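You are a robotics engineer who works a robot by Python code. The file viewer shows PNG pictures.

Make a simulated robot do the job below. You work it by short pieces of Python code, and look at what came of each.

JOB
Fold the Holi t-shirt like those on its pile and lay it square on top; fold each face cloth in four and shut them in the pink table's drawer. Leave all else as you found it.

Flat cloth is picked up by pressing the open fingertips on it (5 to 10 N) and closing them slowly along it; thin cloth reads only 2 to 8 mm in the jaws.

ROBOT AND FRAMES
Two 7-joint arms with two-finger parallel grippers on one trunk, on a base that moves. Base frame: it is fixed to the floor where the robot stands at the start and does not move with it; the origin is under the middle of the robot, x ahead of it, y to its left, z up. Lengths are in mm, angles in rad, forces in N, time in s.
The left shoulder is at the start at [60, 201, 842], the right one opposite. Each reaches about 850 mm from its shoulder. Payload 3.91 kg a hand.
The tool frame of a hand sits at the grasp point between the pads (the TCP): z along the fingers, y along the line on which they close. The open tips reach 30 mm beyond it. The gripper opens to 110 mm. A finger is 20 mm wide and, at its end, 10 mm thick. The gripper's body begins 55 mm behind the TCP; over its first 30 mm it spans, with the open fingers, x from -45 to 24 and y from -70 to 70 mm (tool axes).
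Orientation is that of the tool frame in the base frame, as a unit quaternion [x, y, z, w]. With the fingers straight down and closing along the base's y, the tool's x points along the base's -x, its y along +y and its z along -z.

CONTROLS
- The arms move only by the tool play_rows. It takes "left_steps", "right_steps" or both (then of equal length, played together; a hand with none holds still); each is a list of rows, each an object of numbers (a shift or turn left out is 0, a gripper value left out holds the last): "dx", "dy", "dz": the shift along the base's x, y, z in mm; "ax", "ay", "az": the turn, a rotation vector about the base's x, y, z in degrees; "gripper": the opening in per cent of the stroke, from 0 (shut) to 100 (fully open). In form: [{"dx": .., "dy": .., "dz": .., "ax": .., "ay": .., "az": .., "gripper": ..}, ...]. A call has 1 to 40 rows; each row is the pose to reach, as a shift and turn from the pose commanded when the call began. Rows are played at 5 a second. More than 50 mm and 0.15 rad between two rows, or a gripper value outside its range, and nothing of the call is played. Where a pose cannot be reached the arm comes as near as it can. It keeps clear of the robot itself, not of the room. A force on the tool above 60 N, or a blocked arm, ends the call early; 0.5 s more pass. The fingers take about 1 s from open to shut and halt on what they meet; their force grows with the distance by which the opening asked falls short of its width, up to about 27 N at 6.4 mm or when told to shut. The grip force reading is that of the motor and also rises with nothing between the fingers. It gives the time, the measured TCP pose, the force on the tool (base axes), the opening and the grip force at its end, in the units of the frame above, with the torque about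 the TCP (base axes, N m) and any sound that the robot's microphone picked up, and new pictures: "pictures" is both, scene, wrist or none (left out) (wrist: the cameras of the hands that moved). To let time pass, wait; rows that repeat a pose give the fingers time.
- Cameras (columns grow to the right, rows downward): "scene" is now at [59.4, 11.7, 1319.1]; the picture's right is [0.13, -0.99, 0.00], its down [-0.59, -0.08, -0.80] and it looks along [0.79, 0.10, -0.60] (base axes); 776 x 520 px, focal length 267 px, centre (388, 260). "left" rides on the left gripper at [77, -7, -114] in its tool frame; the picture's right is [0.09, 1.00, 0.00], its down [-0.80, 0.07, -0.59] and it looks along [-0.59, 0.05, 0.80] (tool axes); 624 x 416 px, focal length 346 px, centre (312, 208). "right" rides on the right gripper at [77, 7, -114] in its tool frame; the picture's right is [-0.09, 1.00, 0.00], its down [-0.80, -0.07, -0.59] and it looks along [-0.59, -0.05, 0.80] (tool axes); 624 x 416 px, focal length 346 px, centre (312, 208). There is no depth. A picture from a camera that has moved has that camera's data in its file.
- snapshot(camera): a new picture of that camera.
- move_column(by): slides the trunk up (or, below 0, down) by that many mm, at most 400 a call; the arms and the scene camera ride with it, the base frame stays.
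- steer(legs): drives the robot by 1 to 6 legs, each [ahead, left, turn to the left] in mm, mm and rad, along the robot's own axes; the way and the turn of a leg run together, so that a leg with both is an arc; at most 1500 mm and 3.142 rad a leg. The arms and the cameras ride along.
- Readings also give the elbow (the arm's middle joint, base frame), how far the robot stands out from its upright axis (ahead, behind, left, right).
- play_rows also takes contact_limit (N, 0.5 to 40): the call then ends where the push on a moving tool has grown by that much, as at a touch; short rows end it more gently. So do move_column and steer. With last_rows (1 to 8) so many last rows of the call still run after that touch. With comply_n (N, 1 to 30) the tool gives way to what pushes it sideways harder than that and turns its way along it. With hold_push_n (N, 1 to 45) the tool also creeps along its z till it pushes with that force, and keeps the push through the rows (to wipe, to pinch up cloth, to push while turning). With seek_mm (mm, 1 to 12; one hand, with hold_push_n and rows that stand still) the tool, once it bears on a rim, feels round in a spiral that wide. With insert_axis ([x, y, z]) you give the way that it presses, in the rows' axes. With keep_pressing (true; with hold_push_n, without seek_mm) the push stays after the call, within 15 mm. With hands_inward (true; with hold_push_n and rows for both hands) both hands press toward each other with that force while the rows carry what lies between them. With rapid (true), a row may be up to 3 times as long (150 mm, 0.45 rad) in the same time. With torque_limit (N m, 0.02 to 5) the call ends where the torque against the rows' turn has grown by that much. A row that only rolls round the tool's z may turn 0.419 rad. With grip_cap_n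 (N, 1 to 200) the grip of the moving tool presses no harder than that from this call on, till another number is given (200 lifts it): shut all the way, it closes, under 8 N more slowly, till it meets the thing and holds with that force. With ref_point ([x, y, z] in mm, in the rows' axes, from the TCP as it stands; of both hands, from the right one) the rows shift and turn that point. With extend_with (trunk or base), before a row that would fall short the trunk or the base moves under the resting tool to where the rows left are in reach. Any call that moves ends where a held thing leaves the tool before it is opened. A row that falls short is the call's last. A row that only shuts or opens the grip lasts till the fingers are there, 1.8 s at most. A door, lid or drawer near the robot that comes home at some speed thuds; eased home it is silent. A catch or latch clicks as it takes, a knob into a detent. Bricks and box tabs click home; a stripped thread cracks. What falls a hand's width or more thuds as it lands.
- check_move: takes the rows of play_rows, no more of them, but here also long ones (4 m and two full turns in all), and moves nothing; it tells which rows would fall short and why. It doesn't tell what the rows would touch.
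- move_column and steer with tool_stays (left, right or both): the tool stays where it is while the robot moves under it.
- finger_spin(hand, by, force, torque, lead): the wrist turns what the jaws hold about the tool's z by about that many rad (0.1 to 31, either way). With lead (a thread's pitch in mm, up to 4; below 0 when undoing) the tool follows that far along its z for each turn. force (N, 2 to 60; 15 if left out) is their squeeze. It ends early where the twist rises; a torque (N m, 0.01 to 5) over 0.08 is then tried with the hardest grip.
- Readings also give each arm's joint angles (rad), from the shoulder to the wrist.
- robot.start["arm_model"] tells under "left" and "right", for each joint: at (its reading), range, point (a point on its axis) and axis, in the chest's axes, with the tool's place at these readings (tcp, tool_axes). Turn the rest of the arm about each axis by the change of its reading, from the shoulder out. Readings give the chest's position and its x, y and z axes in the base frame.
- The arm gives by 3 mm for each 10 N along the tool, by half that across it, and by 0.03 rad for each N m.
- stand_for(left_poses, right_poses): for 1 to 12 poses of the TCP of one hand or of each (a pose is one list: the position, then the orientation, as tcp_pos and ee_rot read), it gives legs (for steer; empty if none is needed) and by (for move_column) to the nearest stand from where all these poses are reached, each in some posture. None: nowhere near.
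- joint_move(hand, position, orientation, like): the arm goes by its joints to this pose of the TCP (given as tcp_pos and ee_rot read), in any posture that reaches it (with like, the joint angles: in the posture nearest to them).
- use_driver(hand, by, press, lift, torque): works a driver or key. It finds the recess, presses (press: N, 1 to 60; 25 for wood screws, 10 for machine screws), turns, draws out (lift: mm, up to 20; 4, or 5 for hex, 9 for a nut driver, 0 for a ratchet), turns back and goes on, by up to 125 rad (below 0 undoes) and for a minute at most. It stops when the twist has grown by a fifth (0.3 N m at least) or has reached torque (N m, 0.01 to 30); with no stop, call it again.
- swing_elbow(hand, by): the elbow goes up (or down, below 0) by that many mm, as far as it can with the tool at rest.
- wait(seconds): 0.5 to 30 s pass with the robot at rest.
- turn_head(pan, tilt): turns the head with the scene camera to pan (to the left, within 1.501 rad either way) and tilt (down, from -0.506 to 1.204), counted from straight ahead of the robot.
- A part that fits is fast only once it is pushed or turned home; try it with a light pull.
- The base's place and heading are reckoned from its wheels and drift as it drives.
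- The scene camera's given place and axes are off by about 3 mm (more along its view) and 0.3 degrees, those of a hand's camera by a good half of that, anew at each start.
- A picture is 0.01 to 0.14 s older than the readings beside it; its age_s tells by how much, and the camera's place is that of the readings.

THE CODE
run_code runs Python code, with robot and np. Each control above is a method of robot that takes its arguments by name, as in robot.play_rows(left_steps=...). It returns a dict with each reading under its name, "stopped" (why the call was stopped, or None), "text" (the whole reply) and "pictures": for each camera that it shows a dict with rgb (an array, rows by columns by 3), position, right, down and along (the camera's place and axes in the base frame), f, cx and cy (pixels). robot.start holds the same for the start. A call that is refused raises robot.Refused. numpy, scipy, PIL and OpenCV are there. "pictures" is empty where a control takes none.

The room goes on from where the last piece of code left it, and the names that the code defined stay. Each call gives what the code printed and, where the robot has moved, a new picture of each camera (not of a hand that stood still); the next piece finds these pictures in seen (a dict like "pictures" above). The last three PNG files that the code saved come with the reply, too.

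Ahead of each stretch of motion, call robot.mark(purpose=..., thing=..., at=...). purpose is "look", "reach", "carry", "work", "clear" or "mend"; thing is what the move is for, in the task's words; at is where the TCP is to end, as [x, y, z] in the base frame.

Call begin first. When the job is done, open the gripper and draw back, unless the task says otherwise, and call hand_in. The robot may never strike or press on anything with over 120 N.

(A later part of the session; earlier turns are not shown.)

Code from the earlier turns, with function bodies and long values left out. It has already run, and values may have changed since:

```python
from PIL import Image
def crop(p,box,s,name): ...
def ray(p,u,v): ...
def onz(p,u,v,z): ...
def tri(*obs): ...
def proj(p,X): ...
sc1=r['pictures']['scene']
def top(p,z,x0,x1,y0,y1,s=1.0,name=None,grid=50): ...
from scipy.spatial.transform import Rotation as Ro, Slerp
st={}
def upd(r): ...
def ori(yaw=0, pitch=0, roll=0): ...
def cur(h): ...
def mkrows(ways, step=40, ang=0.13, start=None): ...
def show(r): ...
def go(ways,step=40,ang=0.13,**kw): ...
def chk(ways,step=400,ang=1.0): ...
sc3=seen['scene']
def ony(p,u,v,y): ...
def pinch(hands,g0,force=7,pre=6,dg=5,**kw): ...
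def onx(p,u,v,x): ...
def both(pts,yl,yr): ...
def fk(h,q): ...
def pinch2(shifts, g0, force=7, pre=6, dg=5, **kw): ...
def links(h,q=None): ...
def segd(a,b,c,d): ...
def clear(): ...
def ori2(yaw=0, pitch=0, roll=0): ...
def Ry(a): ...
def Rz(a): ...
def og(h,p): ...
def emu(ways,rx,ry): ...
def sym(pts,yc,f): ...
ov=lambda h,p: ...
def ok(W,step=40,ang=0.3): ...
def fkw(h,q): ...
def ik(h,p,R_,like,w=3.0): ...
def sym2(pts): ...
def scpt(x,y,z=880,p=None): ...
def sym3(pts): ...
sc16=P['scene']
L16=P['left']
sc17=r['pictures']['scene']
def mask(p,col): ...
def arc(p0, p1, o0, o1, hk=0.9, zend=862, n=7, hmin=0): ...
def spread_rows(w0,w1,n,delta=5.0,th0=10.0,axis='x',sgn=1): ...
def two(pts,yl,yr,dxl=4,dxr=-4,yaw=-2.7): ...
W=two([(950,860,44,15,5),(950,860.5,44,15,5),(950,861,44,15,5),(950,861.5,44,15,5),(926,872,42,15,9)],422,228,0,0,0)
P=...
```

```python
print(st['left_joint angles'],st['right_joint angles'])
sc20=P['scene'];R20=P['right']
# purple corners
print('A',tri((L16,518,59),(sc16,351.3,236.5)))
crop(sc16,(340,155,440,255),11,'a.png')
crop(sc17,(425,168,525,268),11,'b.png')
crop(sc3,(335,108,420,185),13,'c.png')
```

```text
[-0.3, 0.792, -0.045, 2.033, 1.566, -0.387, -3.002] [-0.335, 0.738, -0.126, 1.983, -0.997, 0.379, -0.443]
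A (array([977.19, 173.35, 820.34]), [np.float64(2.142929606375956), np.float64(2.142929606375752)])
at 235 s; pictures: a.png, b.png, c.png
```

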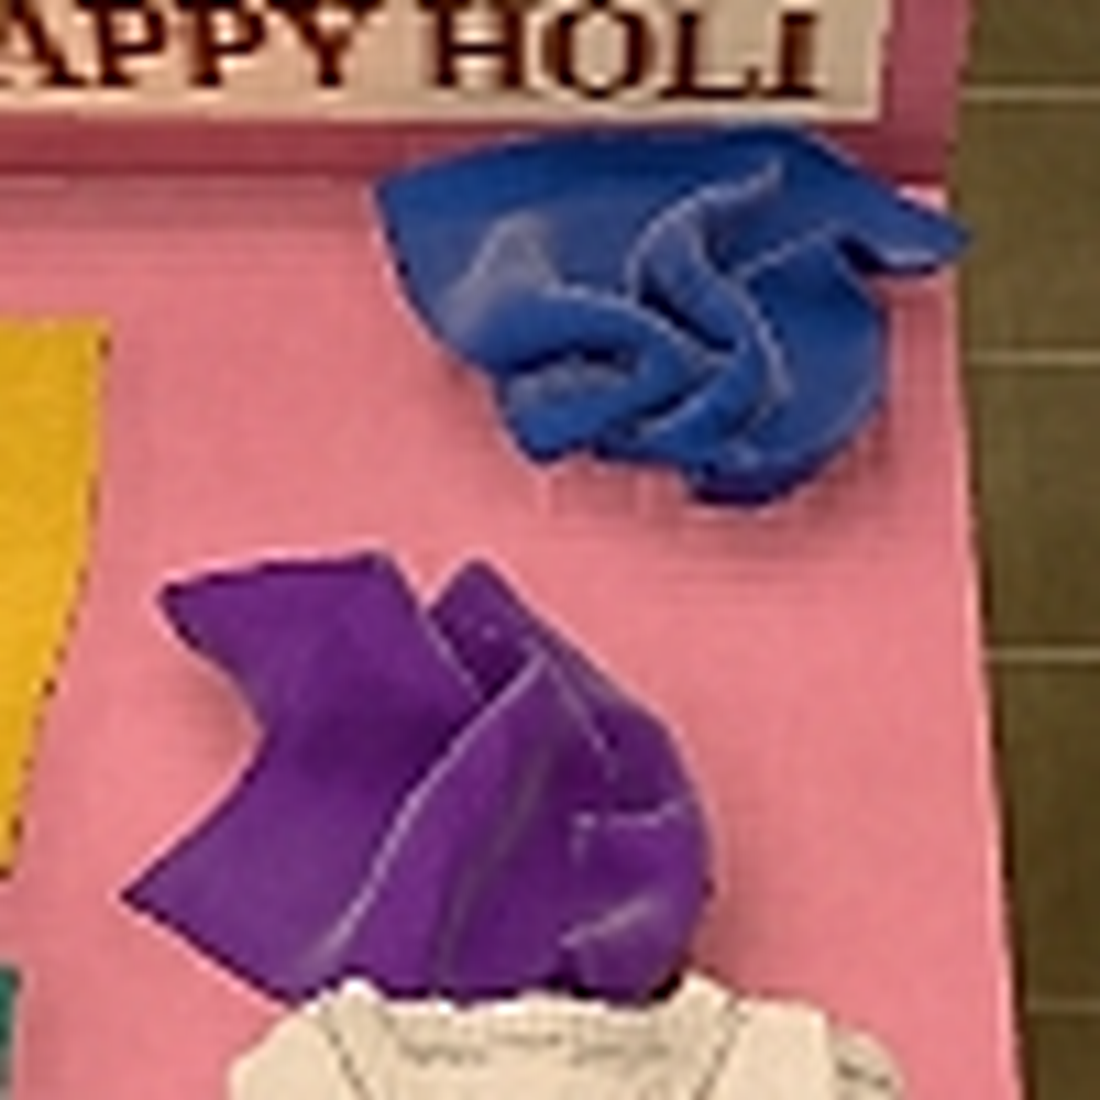

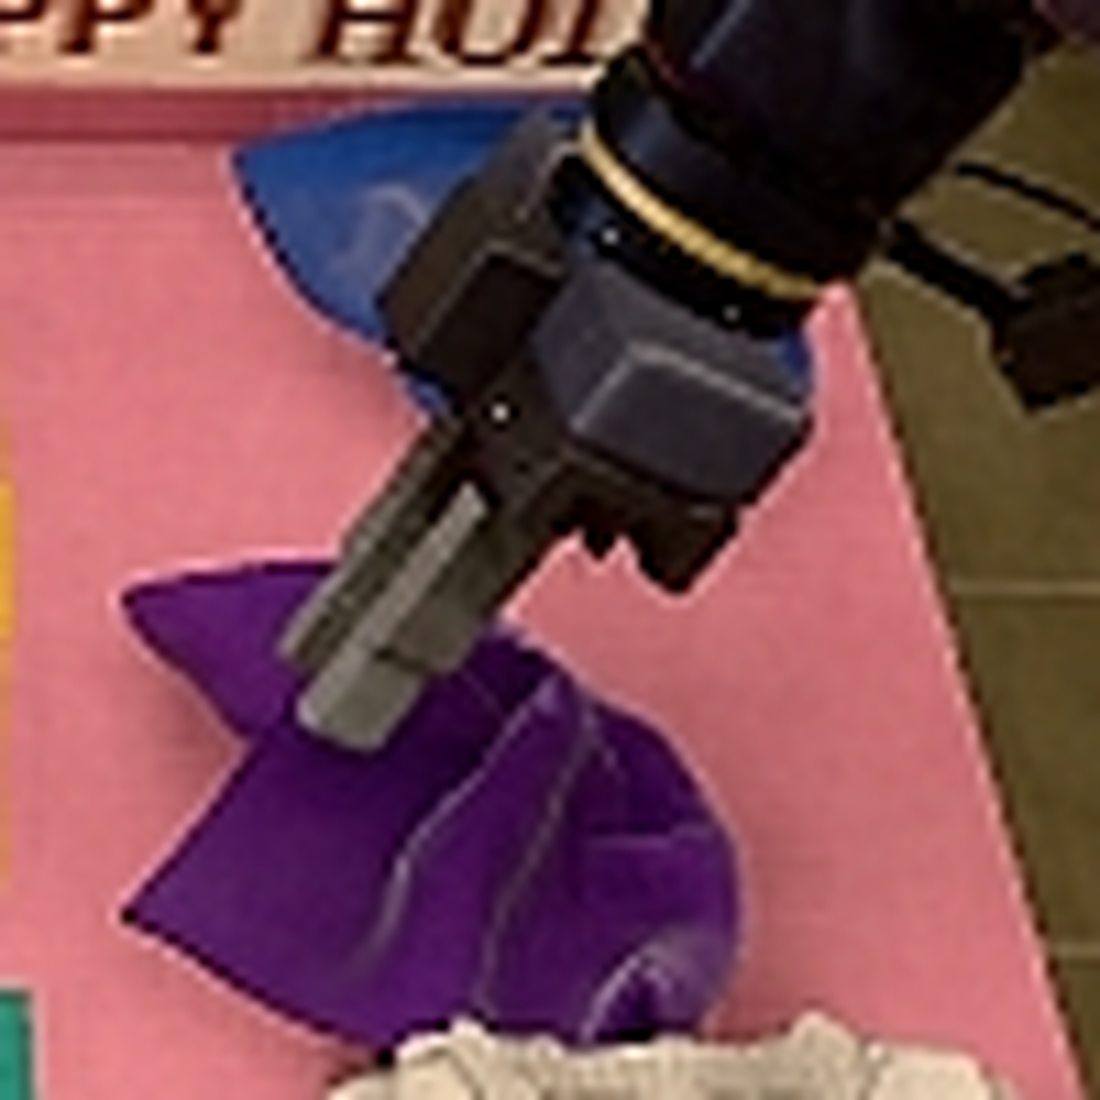

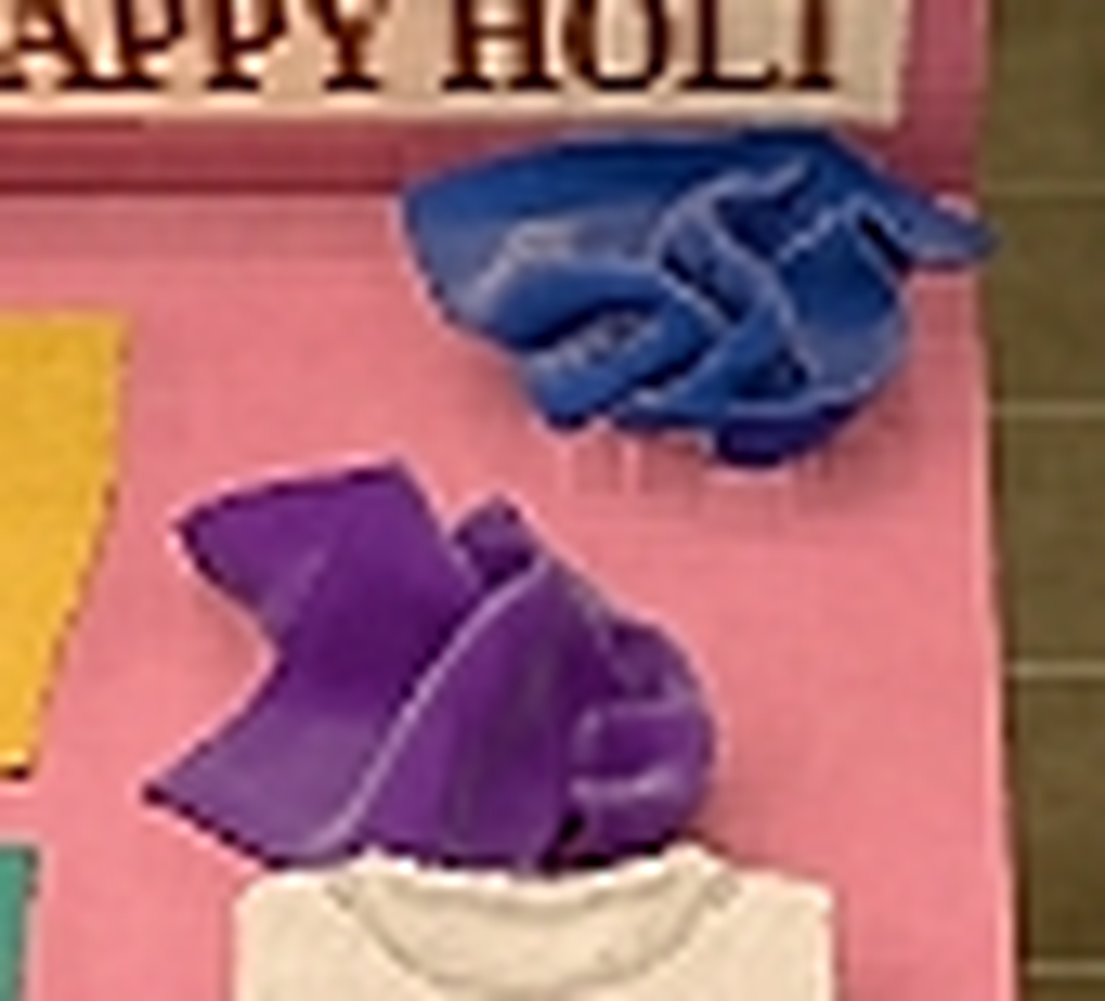

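```python
def c16(u,v): return (340+u/11,155+v/11)
def c17(u,v): return (425+u/11,168+v/11)
def c3(u,v): return (335+u/13,108+v/13)
print('B',tri((sc16,*c16(160,597)),(sc17,*c17(122,600)),(R20,77,25)))
print('A',tri((sc16,*c16(122,897)),(sc17,*c17(122,915)),(R20,256,22)))
print('arch',tri((sc16,*c16(382,552)),(sc3,*c3(398,460)),(L16,563,206)))
print('ridge',tri((sc16,*c16(540,655)),(sc17,*c17(555,680))))
print('blue L',tri((sc16,*c16(372,187)),(sc17,*c17(228,155)),(sc3,*c3(398,203))))
print('blue R',tri((sc16,*c16(972,238)),(sc3,*c3(1000,240)),(sc1,340+808/8,220+160/8)))
q0=np.array(st['left_joint angles'])
q1=ik('left',(880,540,1010),ori(-70,0),np.array([-0.2,0.6,0,1.7,-0.4,0.9,-1.1])); print(q1)
for t in np.linspace(0,1,9):
    P_,T=fkw('left',q0+(q1-q0)*t); print(round(t,2),(P_[7]+30*T[:,2]).round(),P_[5].round(),P_[3].round())
```

```text
B (array([1080.34,  165.67,  850.89]), [np.float64(0.9596026530427015), np.float64(0.8544815724706117), np.float64(1.7226634271774162)])
A (array([973.03, 172.46, 829.99]), [np.float64(0.9864725220591637), np.float64(0.6065042695991947), np.float64(0.9012735030043577)])
arch (array([1067.95,   91.89,  883.42]), [np.float64(2.439373278798461), np.float64(2.063271745357496), np.float64(1.4514407769665345)])
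ridge (array([1035.66,   39.61,  869.69]), [np.float64(1.730732605489276), np.float64(1.7307326054891794)])
blue L (array([1303.37,  104.1 ,  835.18]), [np.float64(2.557248514256044), np.float64(2.257422824432309), np.float64(4.286684392284467)])
blue R (array([1256.41, -114.96,  849.76]), [np.float64(3.399432797879835), np.float64(3.1647037705434187), np.float64(3.248841523291175)])
[-0.17  0.45 -0.12  1.89 -0.4   0.87 -0.9 ]
0.0 [929. 432. 880.] [ 838.  432. 1097.] [ 741.  549. 1370.]
0.12 [955. 406. 905.] [ 847.  443. 1110.] [ 732.  559. 1377.]
0.25 [965. 385. 929.] [ 855.  456. 1125.] [ 723.  568. 1384.]
0.38 [960. 373. 948.] [ 862.  468. 1139.] [ 713.  577. 1390.]
0.5 [946. 375. 959.] [ 868.  482. 1154.] [ 702.  586. 1396.]
0.62 [926. 393. 964.] [ 873.  496. 1169.] [ 691.  594. 1402.]
0.75 [907. 427. 966.] [ 876.  510. 1184.] [ 679.  602. 1408.]
0.88 [891. 477. 970.] [ 879.  525. 1199.] [ 667.  609. 1412.]
1.0 [880. 540. 980.] [ 880.  540. 1215.] [ 655.  616. 1417.]
at 235 s; pictures: none, as the robot has not moved
```

```python
robot.mark(purpose="mend",thing="face cloth",at=[880,540,1010])
r=upd(robot.joint_move(hand='left',position=[880.,540.,1010.],orientation=[float(v) for v in ori(-70,0).as_quat()],like=[float(v) for v in q1])); show(r); print(st['left_joint angles'])
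robot.mark(purpose="reach",thing="face cloth",at=[1074,148,935])
W={'right':[([990,190,945],ori(90,6),45),([1074,148,935],ori(90,0),45)]}
if ok(W,60):
    r=go(W,35,pictures='both'); P=r['pictures']
    R21=P['right']; crop(R21,(150,0,470,260),3,'a.png')
    print(proj(R21,[1080.3,165.7,850.9]),proj(R21,[1068,92,883]))
```

```text
stopped: None t 238.5
left [880.8, 540.2, 1010.5] [0.574, 0.819, -0.001, 0.0] F [-0.5, -0.1, 0.0] w 40.0 gf 0.1 elb [653.0, 616.0, 1418.0]
right [917.6, 221.4, 921.7] [0.7, -0.699, 0.102, -0.102] F [-0.1, -0.2, 0.5] w 39.8 gf 0.1 elb [726.0, 117.0, 1383.0]
   robot x, y, heading: [444.7, 333.3, 0.002]
   stands out: [500.0, 290.0, 350.0, 290.0]
[-0.176, 0.442, -0.126, 1.895, -0.393, 0.869, -0.897]
every row is in reach
stopped: None t 241.0
left [880.8, 539.6, 1010.3] [0.574, 0.819, -0.001, 0.0] F [-0.5, -0.2, 0.1] w 40.0 gf 0.0 elb [653.0, 616.0, 1418.0]
right [1074.4, 147.2, 936.3] [0.707, -0.707, -0.001, 0.001] F [-0.1, 0.2, 0.0] w 49.7 gf 0.0 elb [804.0, 57.0, 1274.0]
   right joints allow a turn about the tool's z of: [4.887, -1.92]
   robot x, y, heading: [444.7, 333.3, 0.002]
   stands out: [680.0, 290.0, 350.0, 350.0]
[304.08 141.  ] [314.27  13.65]
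at 241 s; pictures: scene, right, left, a.png
```

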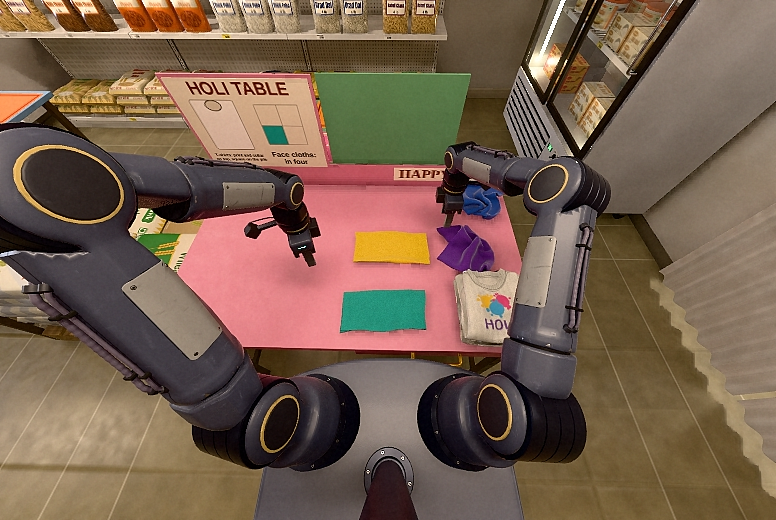

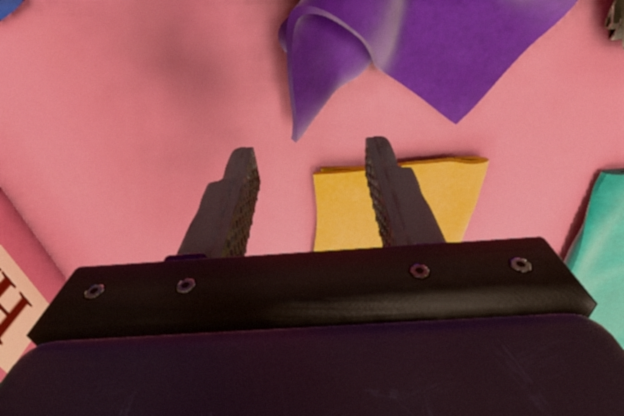

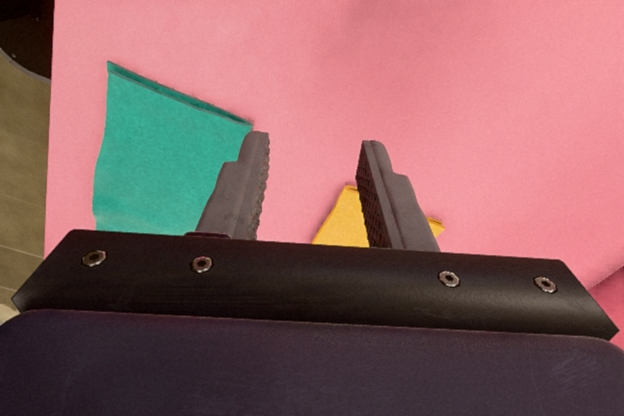

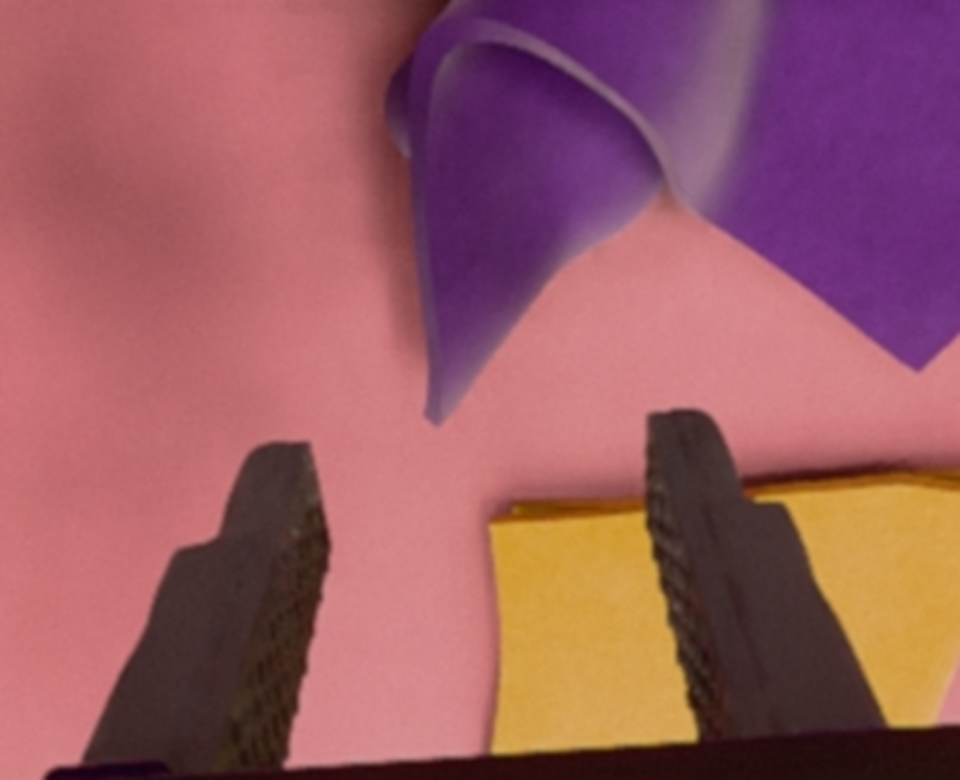

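```python
robot.mark(purpose="reach",thing="face cloth",at=[1074,144,859])
W={'right':[([1074,144,880],ori(90,0),45,25),([1074,144,859],ori(90,0),45,11)]}
r=go(W)
robot.mark(purpose="work",thing="face cloth",at=[1074,144,859])
rows=[dict(gripper=float(g)) for g in (34,24,14,0,0,0)]
r=upd(robot.play_rows(right_steps=rows,pictures='wrist')); show(r)
Image.fromarray(r['pictures']['right']['rgb']).save('a.png')
if st['right_grip_width']>0.8:
    robot.mark(purpose="carry",thing="face cloth",at=[1060,144,1000])
    r=go({'right':[([1074,140,900],ori(90,0),0,14),([1062,125,1000],ori(90,0),0,22)]},pictures='both')
```

```text
stopped: None t 242.4
left [880.7, 539.6, 1010.4] [0.574, 0.819, -0.001, 0.0] F [-0.5, 0.1, 0.2] w 40.0 gf 0.0 elb [652.0, 616.0, 1418.0]
right [1073.6, 144.1, 858.8] [-0.707, 0.707, 0.0, 0.001] F [-0.2, 0.2, 0.7] w 49.7 gf 0.1 elb [822.0, 58.0, 1234.0]
   right joints allow a turn about the tool's z of: [4.887, -1.92]
   robot x, y, heading: [444.7, 333.3, 0.002]
   stands out: [680.0, 290.0, 350.0, 350.0]
stopped: None t 254.4
left [880.7, 539.6, 1010.3] [0.574, 0.819, -0.001, 0.0] F [-0.4, 0.0, 0.1] w 40.0 gf 0.1 elb [653.0, 616.0, 1418.0]
right [1073.4, 144.5, 858.6] [-0.707, 0.707, 0.001, 0.001] F [0.0, 0.2, 0.4] w 4.8 gf 2.2 elb [822.0, 59.0, 1233.0]
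   right joints allow a turn about the tool's z of: [4.887, -1.92]
   robot x, y, heading: [444.7, 333.3, 0.002]
   stands out: [680.0, 290.0, 350.0, 350.0]
stopped: None t 256.6
left [880.9, 539.5, 1010.3] [0.574, 0.819, -0.001, 0.0] F [-0.4, 0.0, 0.2] w 40.0 gf 0.1 elb [653.0, 616.0, 1418.0]
right [1062.4, 125.1, 999.8] [0.708, -0.706, -0.001, 0.0] F [-0.2, 0.1, -0.1] w 3.1 gf 27.0 elb [777.0, 43.0, 1311.0]
   right joints allow a turn about the tool's z of: [4.887, -1.92]
   robot x, y, heading: [444.7, 333.3, 0.002]
   stands out: [670.0, 290.0, 350.0, 360.0]
at 257 s; pictures: scene, right, a.png
```

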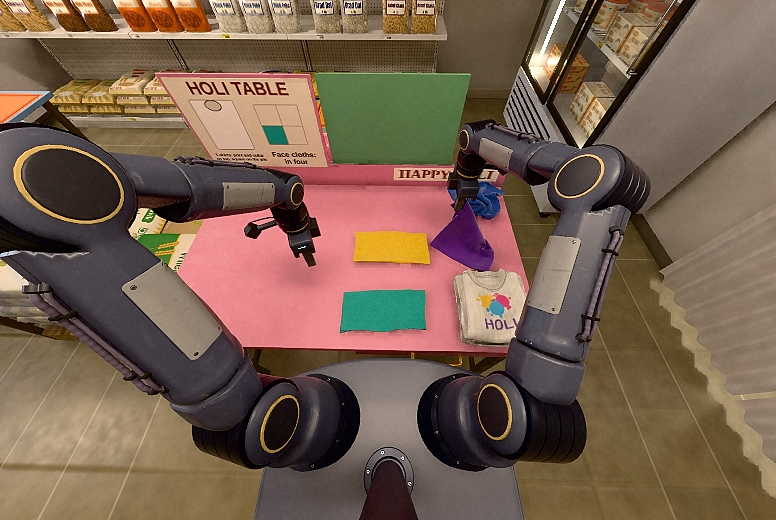

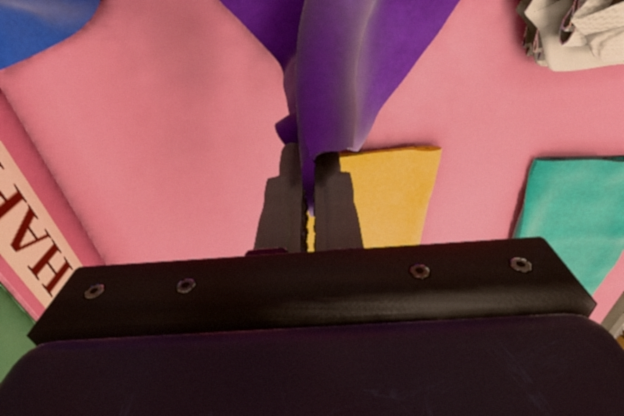

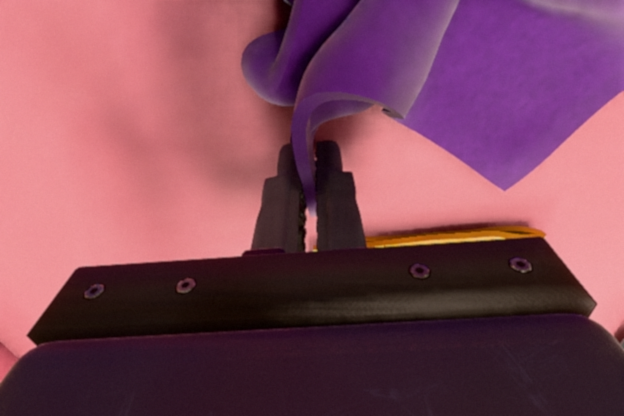

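```python
robot.mark(purpose="carry",thing="face cloth",at=[950,620,1220])
W={'right':[([1045,120,1140],ori(90,0),0,28),([1025,140,1215],ori(90,0),0,25),([950,230,1220],ori(90,0),0,28)]}
if ok(W,60):
    r=go(W)
    r=upd(robot.steer(legs=[[-10,400,0.0]])); show(r)
    P={c:robot.snapshot(camera=c)['pictures'][c] for c in('scene','left','right')}
    crop(P['scene'],(370,110,510,290),6,'a.png')
```

```text
every row is in reach
stopped: None t 260.7
left [880.7, 539.8, 1010.3] [0.574, 0.819, -0.001, 0.0] F [-0.4, 0.1, -0.1] w 40.0 gf 0.1 elb [653.0, 616.0, 1418.0]
right [949.7, 229.7, 1220.4] [-0.707, 0.707, 0.0, 0.0] F [0.1, 0.0, 0.4] w 3.1 gf 26.9 elb [680.0, 69.0, 1408.0]
   right joints allow a turn about the tool's z of: [4.363, -2.094]
   robot x, y, heading: [444.7, 333.3, 0.002]
   stands out: [560.0, 290.0, 350.0, 340.0]
stopped: None t 263.7
left [871.2, 942.6, 1010.2] [0.574, 0.819, -0.001, 0.0] F [-0.5, 0.2, 0.1] w 40.0 gf 0.1 elb [643.0, 1018.0, 1418.0]
right [940.6, 632.1, 1220.4] [0.708, -0.707, -0.001, 0.001] F [0.1, 0.2, -0.1] w 3.1 gf 27.2 elb [671.0, 471.0, 1408.0]
   robot x, y, heading: [439.4, 739.3, -0.002]
   stands out: [560.0, 290.0, 350.0, 340.0]
at 265 s; pictures: scene, right, left, a.png
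```

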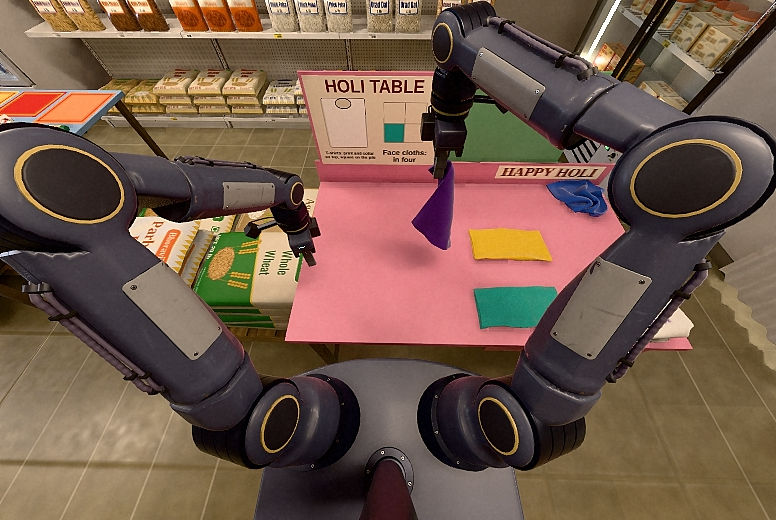

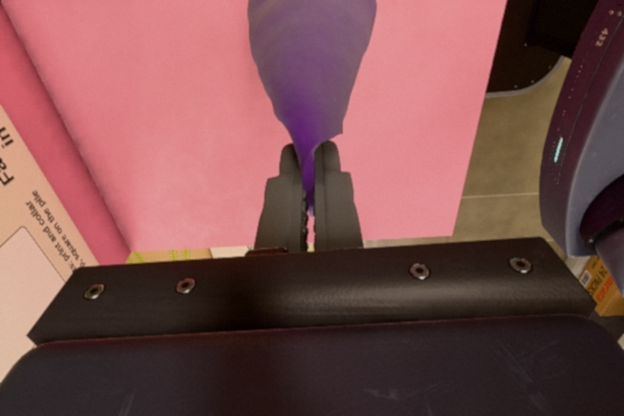

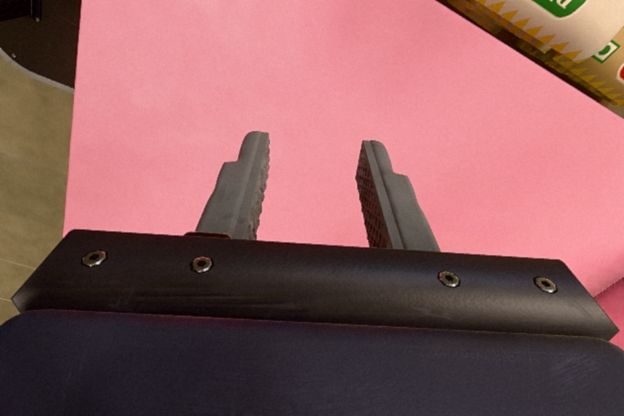

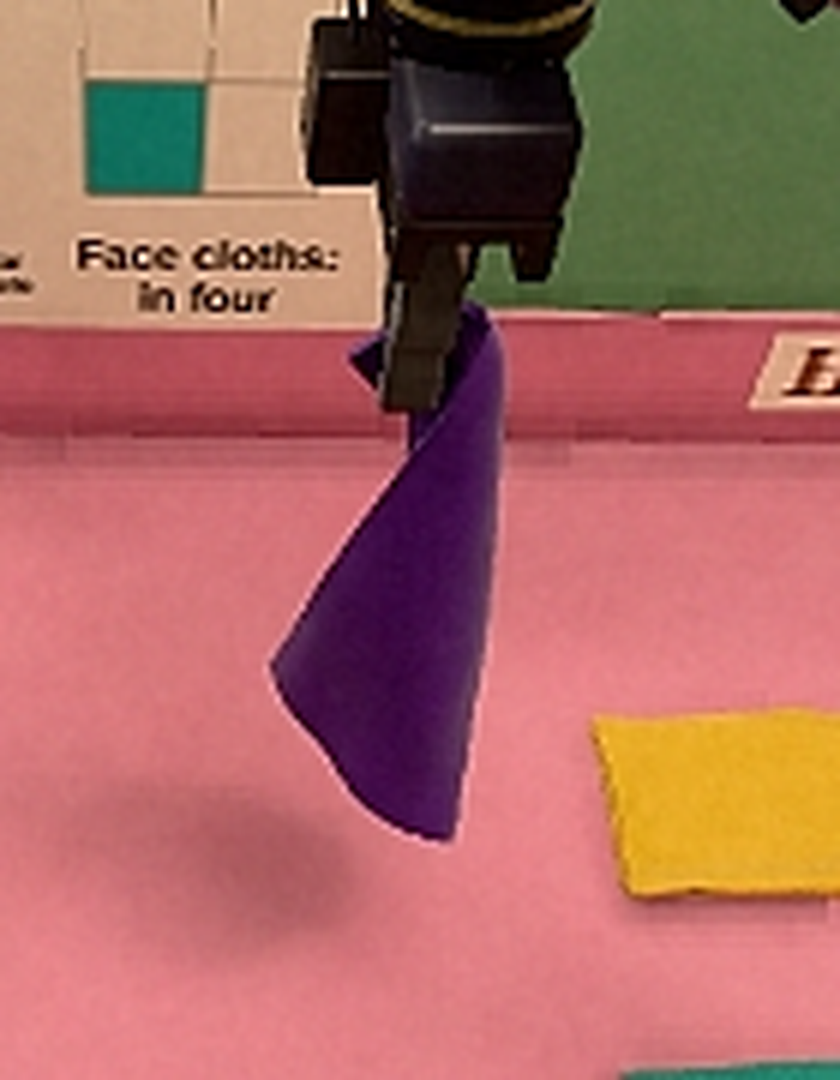

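```python
sc22=P['scene']; o,d=ray(sc22,415.3,221)
for s in range(600,800,25):
    X=o+d*s; print(s,X.round(),round(np.linalg.norm(X-[941,622,1215])))
robot.mark(purpose="reach",thing="face cloth",at=[900,790,1060])
def ol(roll,yaw=0): return Rz(yaw)*Ro.from_euler('x',roll,degrees=True)*ori(-90,0)
print(ol(-60).apply([0,0,1]))
W={'left':[([900,790,1060],ol(-60),50)]}
ok(W,40,0.14)
```

```text
600 [ 876.  676. 1120.] 127
625 [ 892.  673. 1101.] 134
650 [ 908.  671. 1082.] 145
675 [ 924.  668. 1064.] 159
700 [ 941.  666. 1045.] 176
725 [ 957.  663. 1026.] 194
750 [ 973.  661. 1007.] 214
775 [990. 659. 988.] 235
[ 0.   -0.87 -0.5 ]
every row is in reach
at 266 s; pictures: scene
```

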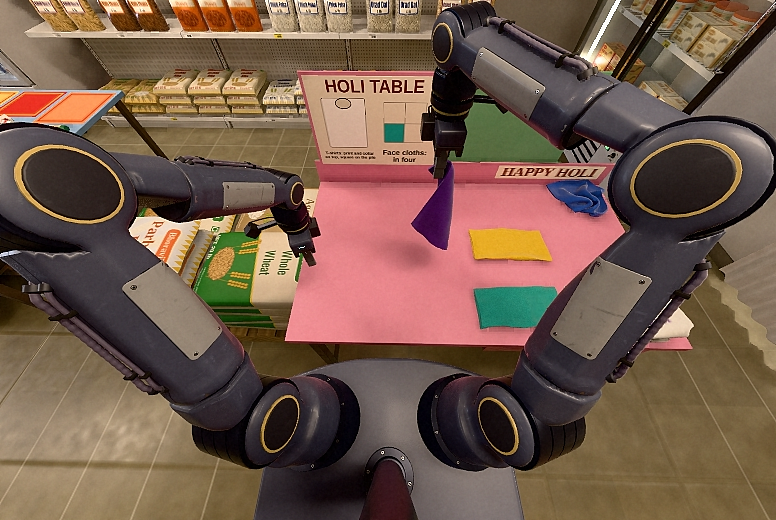

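```python
robot.mark(purpose="reach",thing="face cloth",at=[945,795,1065])
W={'left':[([945,795,1065],ol(-55),50)]}
if ok(W,40,0.14):
    r=go(W,35,0.14,pictures='both'); P=r['pictures']; L22=P['left']; sc22=P['scene']
    crop(L22,(180,0,460,260),4,'a.png'); print(clear())
```

```text
every row is in reach
stopped: None t 268.4
left [944.8, 794.6, 1065.3] [0.627, 0.627, -0.327, 0.327] F [0.0, 0.1, 0.1] w 55.2 gf 0.0 elb [707.0, 1093.0, 1341.0]
right [940.4, 631.9, 1220.4] [0.708, -0.707, -0.001, 0.001] F [0.0, 0.0, 0.1] w 3.1 gf 26.7 elb [670.0, 471.0, 1408.0]
   left joints allow a turn about the tool's z of: [2.269, -5.236]
   robot x, y, heading: [439.4, 739.4, -0.002]
   stands out: [560.0, 290.0, 430.0, 340.0]
[403, 523, 508, 575, 411, 334, 500, 389, 225]
at 269 s; pictures: scene, left, a.png
```

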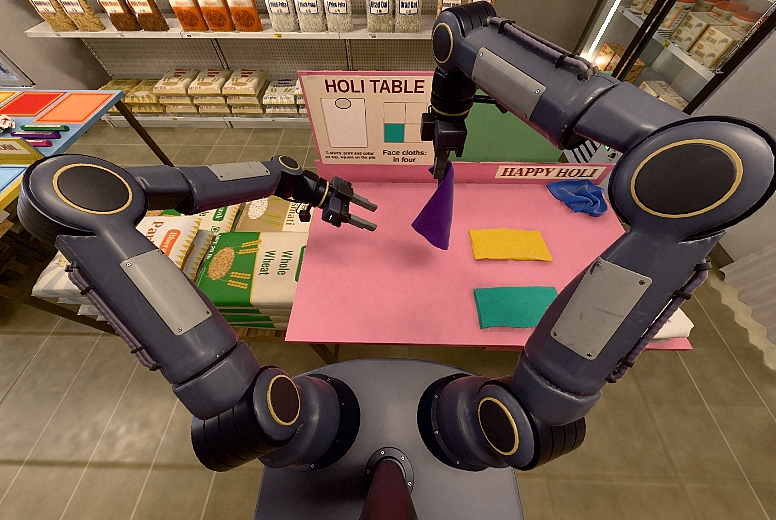

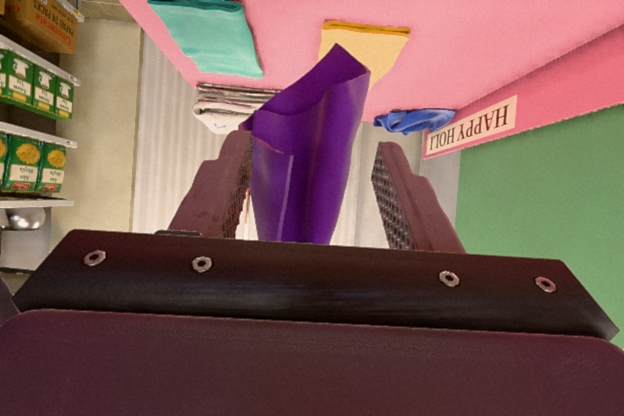

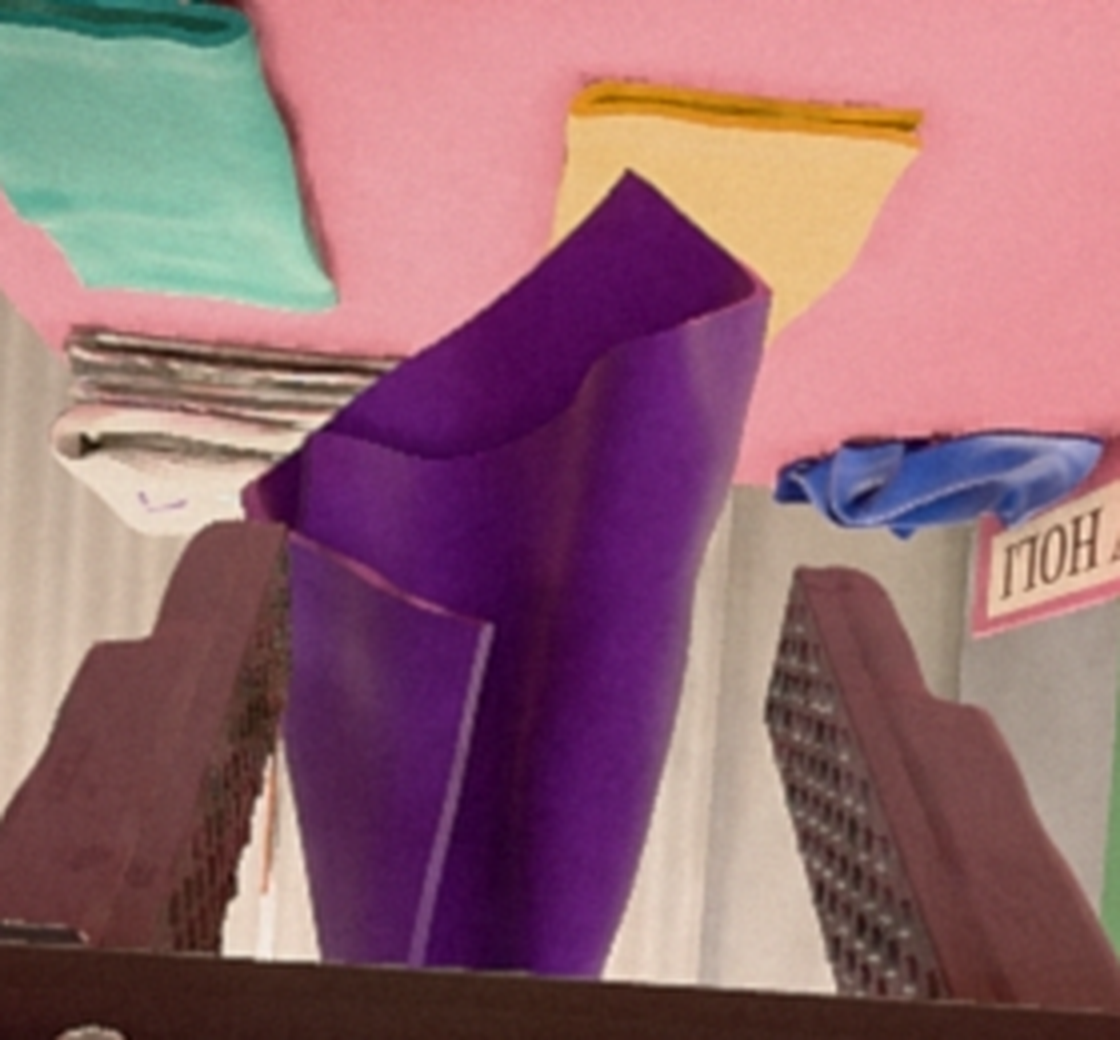

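```python
crop(sc22,(400,155,470,260),10,'a.png')
print('A',tri((L22,302.5,156),(sc22,412.3,221)))
# match points of the lower and upper edges by epipolar search
def match(p1,q,p2,poly):
    poly=np.array(poly,float); best=None
    for i in range(len(poly)-1):
        for t in np.linspace(0,1,60):
            u=poly[i]*(1-t)+poly[i+1]*t; X,e=tri((p1,*q),(p2,*u))
            if best is None or e[0]<best[0]: best=(e[0],X,u)
    return best
low=[(412.3,221),(419,231),(426,239),(436,247),(445,250)]
up=[(412.3,221),(420,209),(430,197),(440,184),(448,172)]
for q in [(290,152),(275,144),(255,134),(242,125)]: print('low',q,match(L22,q,sc22,low))
for q in [(298,180),(292,205),(285,238)]: print('up',q,match(L22,q,sc22,up))
```

```text
A (array([ 943.48,  673.33, 1038.05]), [np.float64(2.382953811278912), np.float64(2.382953811278714)])
low (290, 152) (np.float64(0.00015030234982574836), array([ 932.01,  663.56, 1032.99]), array([416.05, 226.59]))
low (275, 144) (np.float64(0.0601127948808225), array([ 919.5 ,  653.88, 1026.42]), array([419.83, 231.95]))
low (255, 134) (np.float64(0.015198524918813856), array([ 900.74,  634.6 , 1016.51]), array([427.36, 240.08]))
low (242, 125) (np.float64(0.006061499463195961), array([ 883.77,  600.8 , 1003.29]), array([440.27, 248.42]))
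up (298, 180) (np.float64(0.1015747715312053), array([ 939.75,  670.92, 1054.43]), array([413.74, 218.76]))
up (292, 205) (np.float64(0.072250750523749), array([ 936.47,  666.17, 1073.51]), array([416.35, 214.69]))
up (285, 238) (np.float64(0.006993188945902656), array([ 932.86,  658.42, 1100.17]), array([420.68, 208.19]))
at 269 s; pictures: a.png
```

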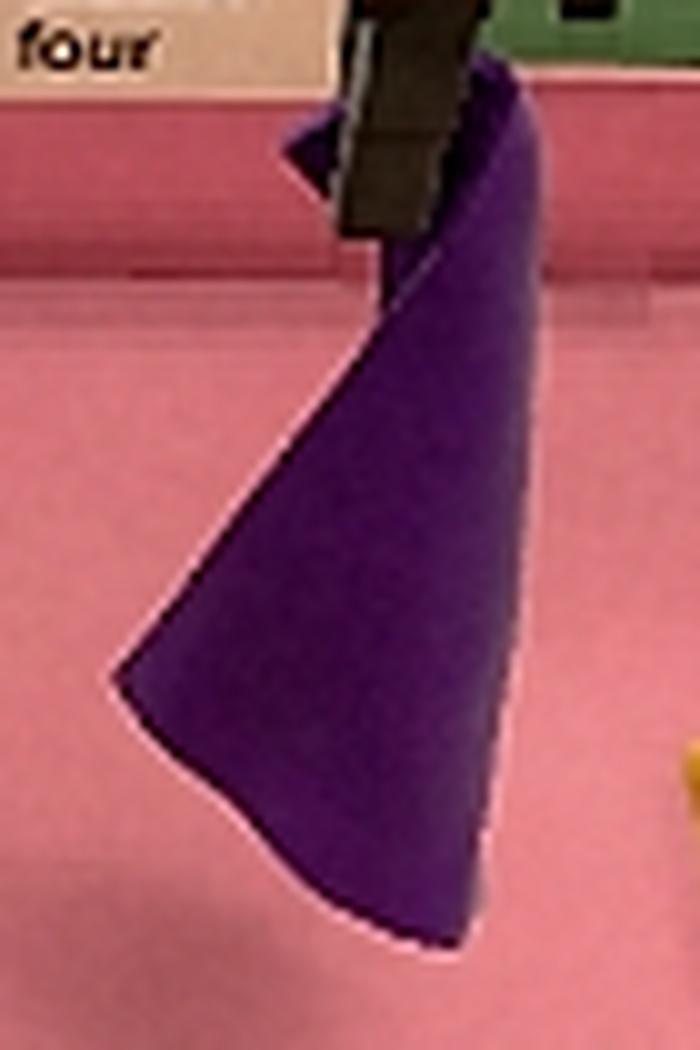

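```python
Rg=ol(-68,-35); dz_=Rg.apply([0,0,1]); G=np.array([933.5,664,1050.]); T=G-20*dz_; print(dz_,T)
robot.mark(purpose="reach",thing="face cloth",at=[float(v) for v in T])
W={'left':[(T-60*dz_,Rg,32,30),(T,Rg,32,12)]}
if ok(W,40,0.14):
    r=go(W,35,0.14,pictures='both'); P=r['pictures']; print(clear())
    crop(P['left'],(180,0,460,260),4,'a.png'); crop(P['scene'],(370,150,480,270),8,'b.png')
```

```text
[-0.53 -0.76 -0.37] [ 944.14  679.19 1057.49]
every row is in reach
stopped: None t 271.2
left [944.2, 678.6, 1057.4] [0.737, 0.384, -0.493, 0.257] F [-0.3, 0.3, 0.3] w 35.1 gf 0.1 elb [811.0, 1006.0, 1240.0]
right [940.6, 631.3, 1220.3] [0.708, -0.706, -0.001, 0.0] F [0.0, 0.2, 0.2] w 3.1 gf 26.9 elb [670.0, 471.0, 1408.0]
   left joints allow a turn about the tool's z of: [1.745, -5.236]
   robot x, y, heading: [439.4, 739.3, -0.002]
   stands out: [660.0, 290.0, 350.0, 340.0]
[403, 438, 396, 543, 364, 247, 446, 356, 167]
at 272 s; pictures: scene, left, a.png, b.png
```

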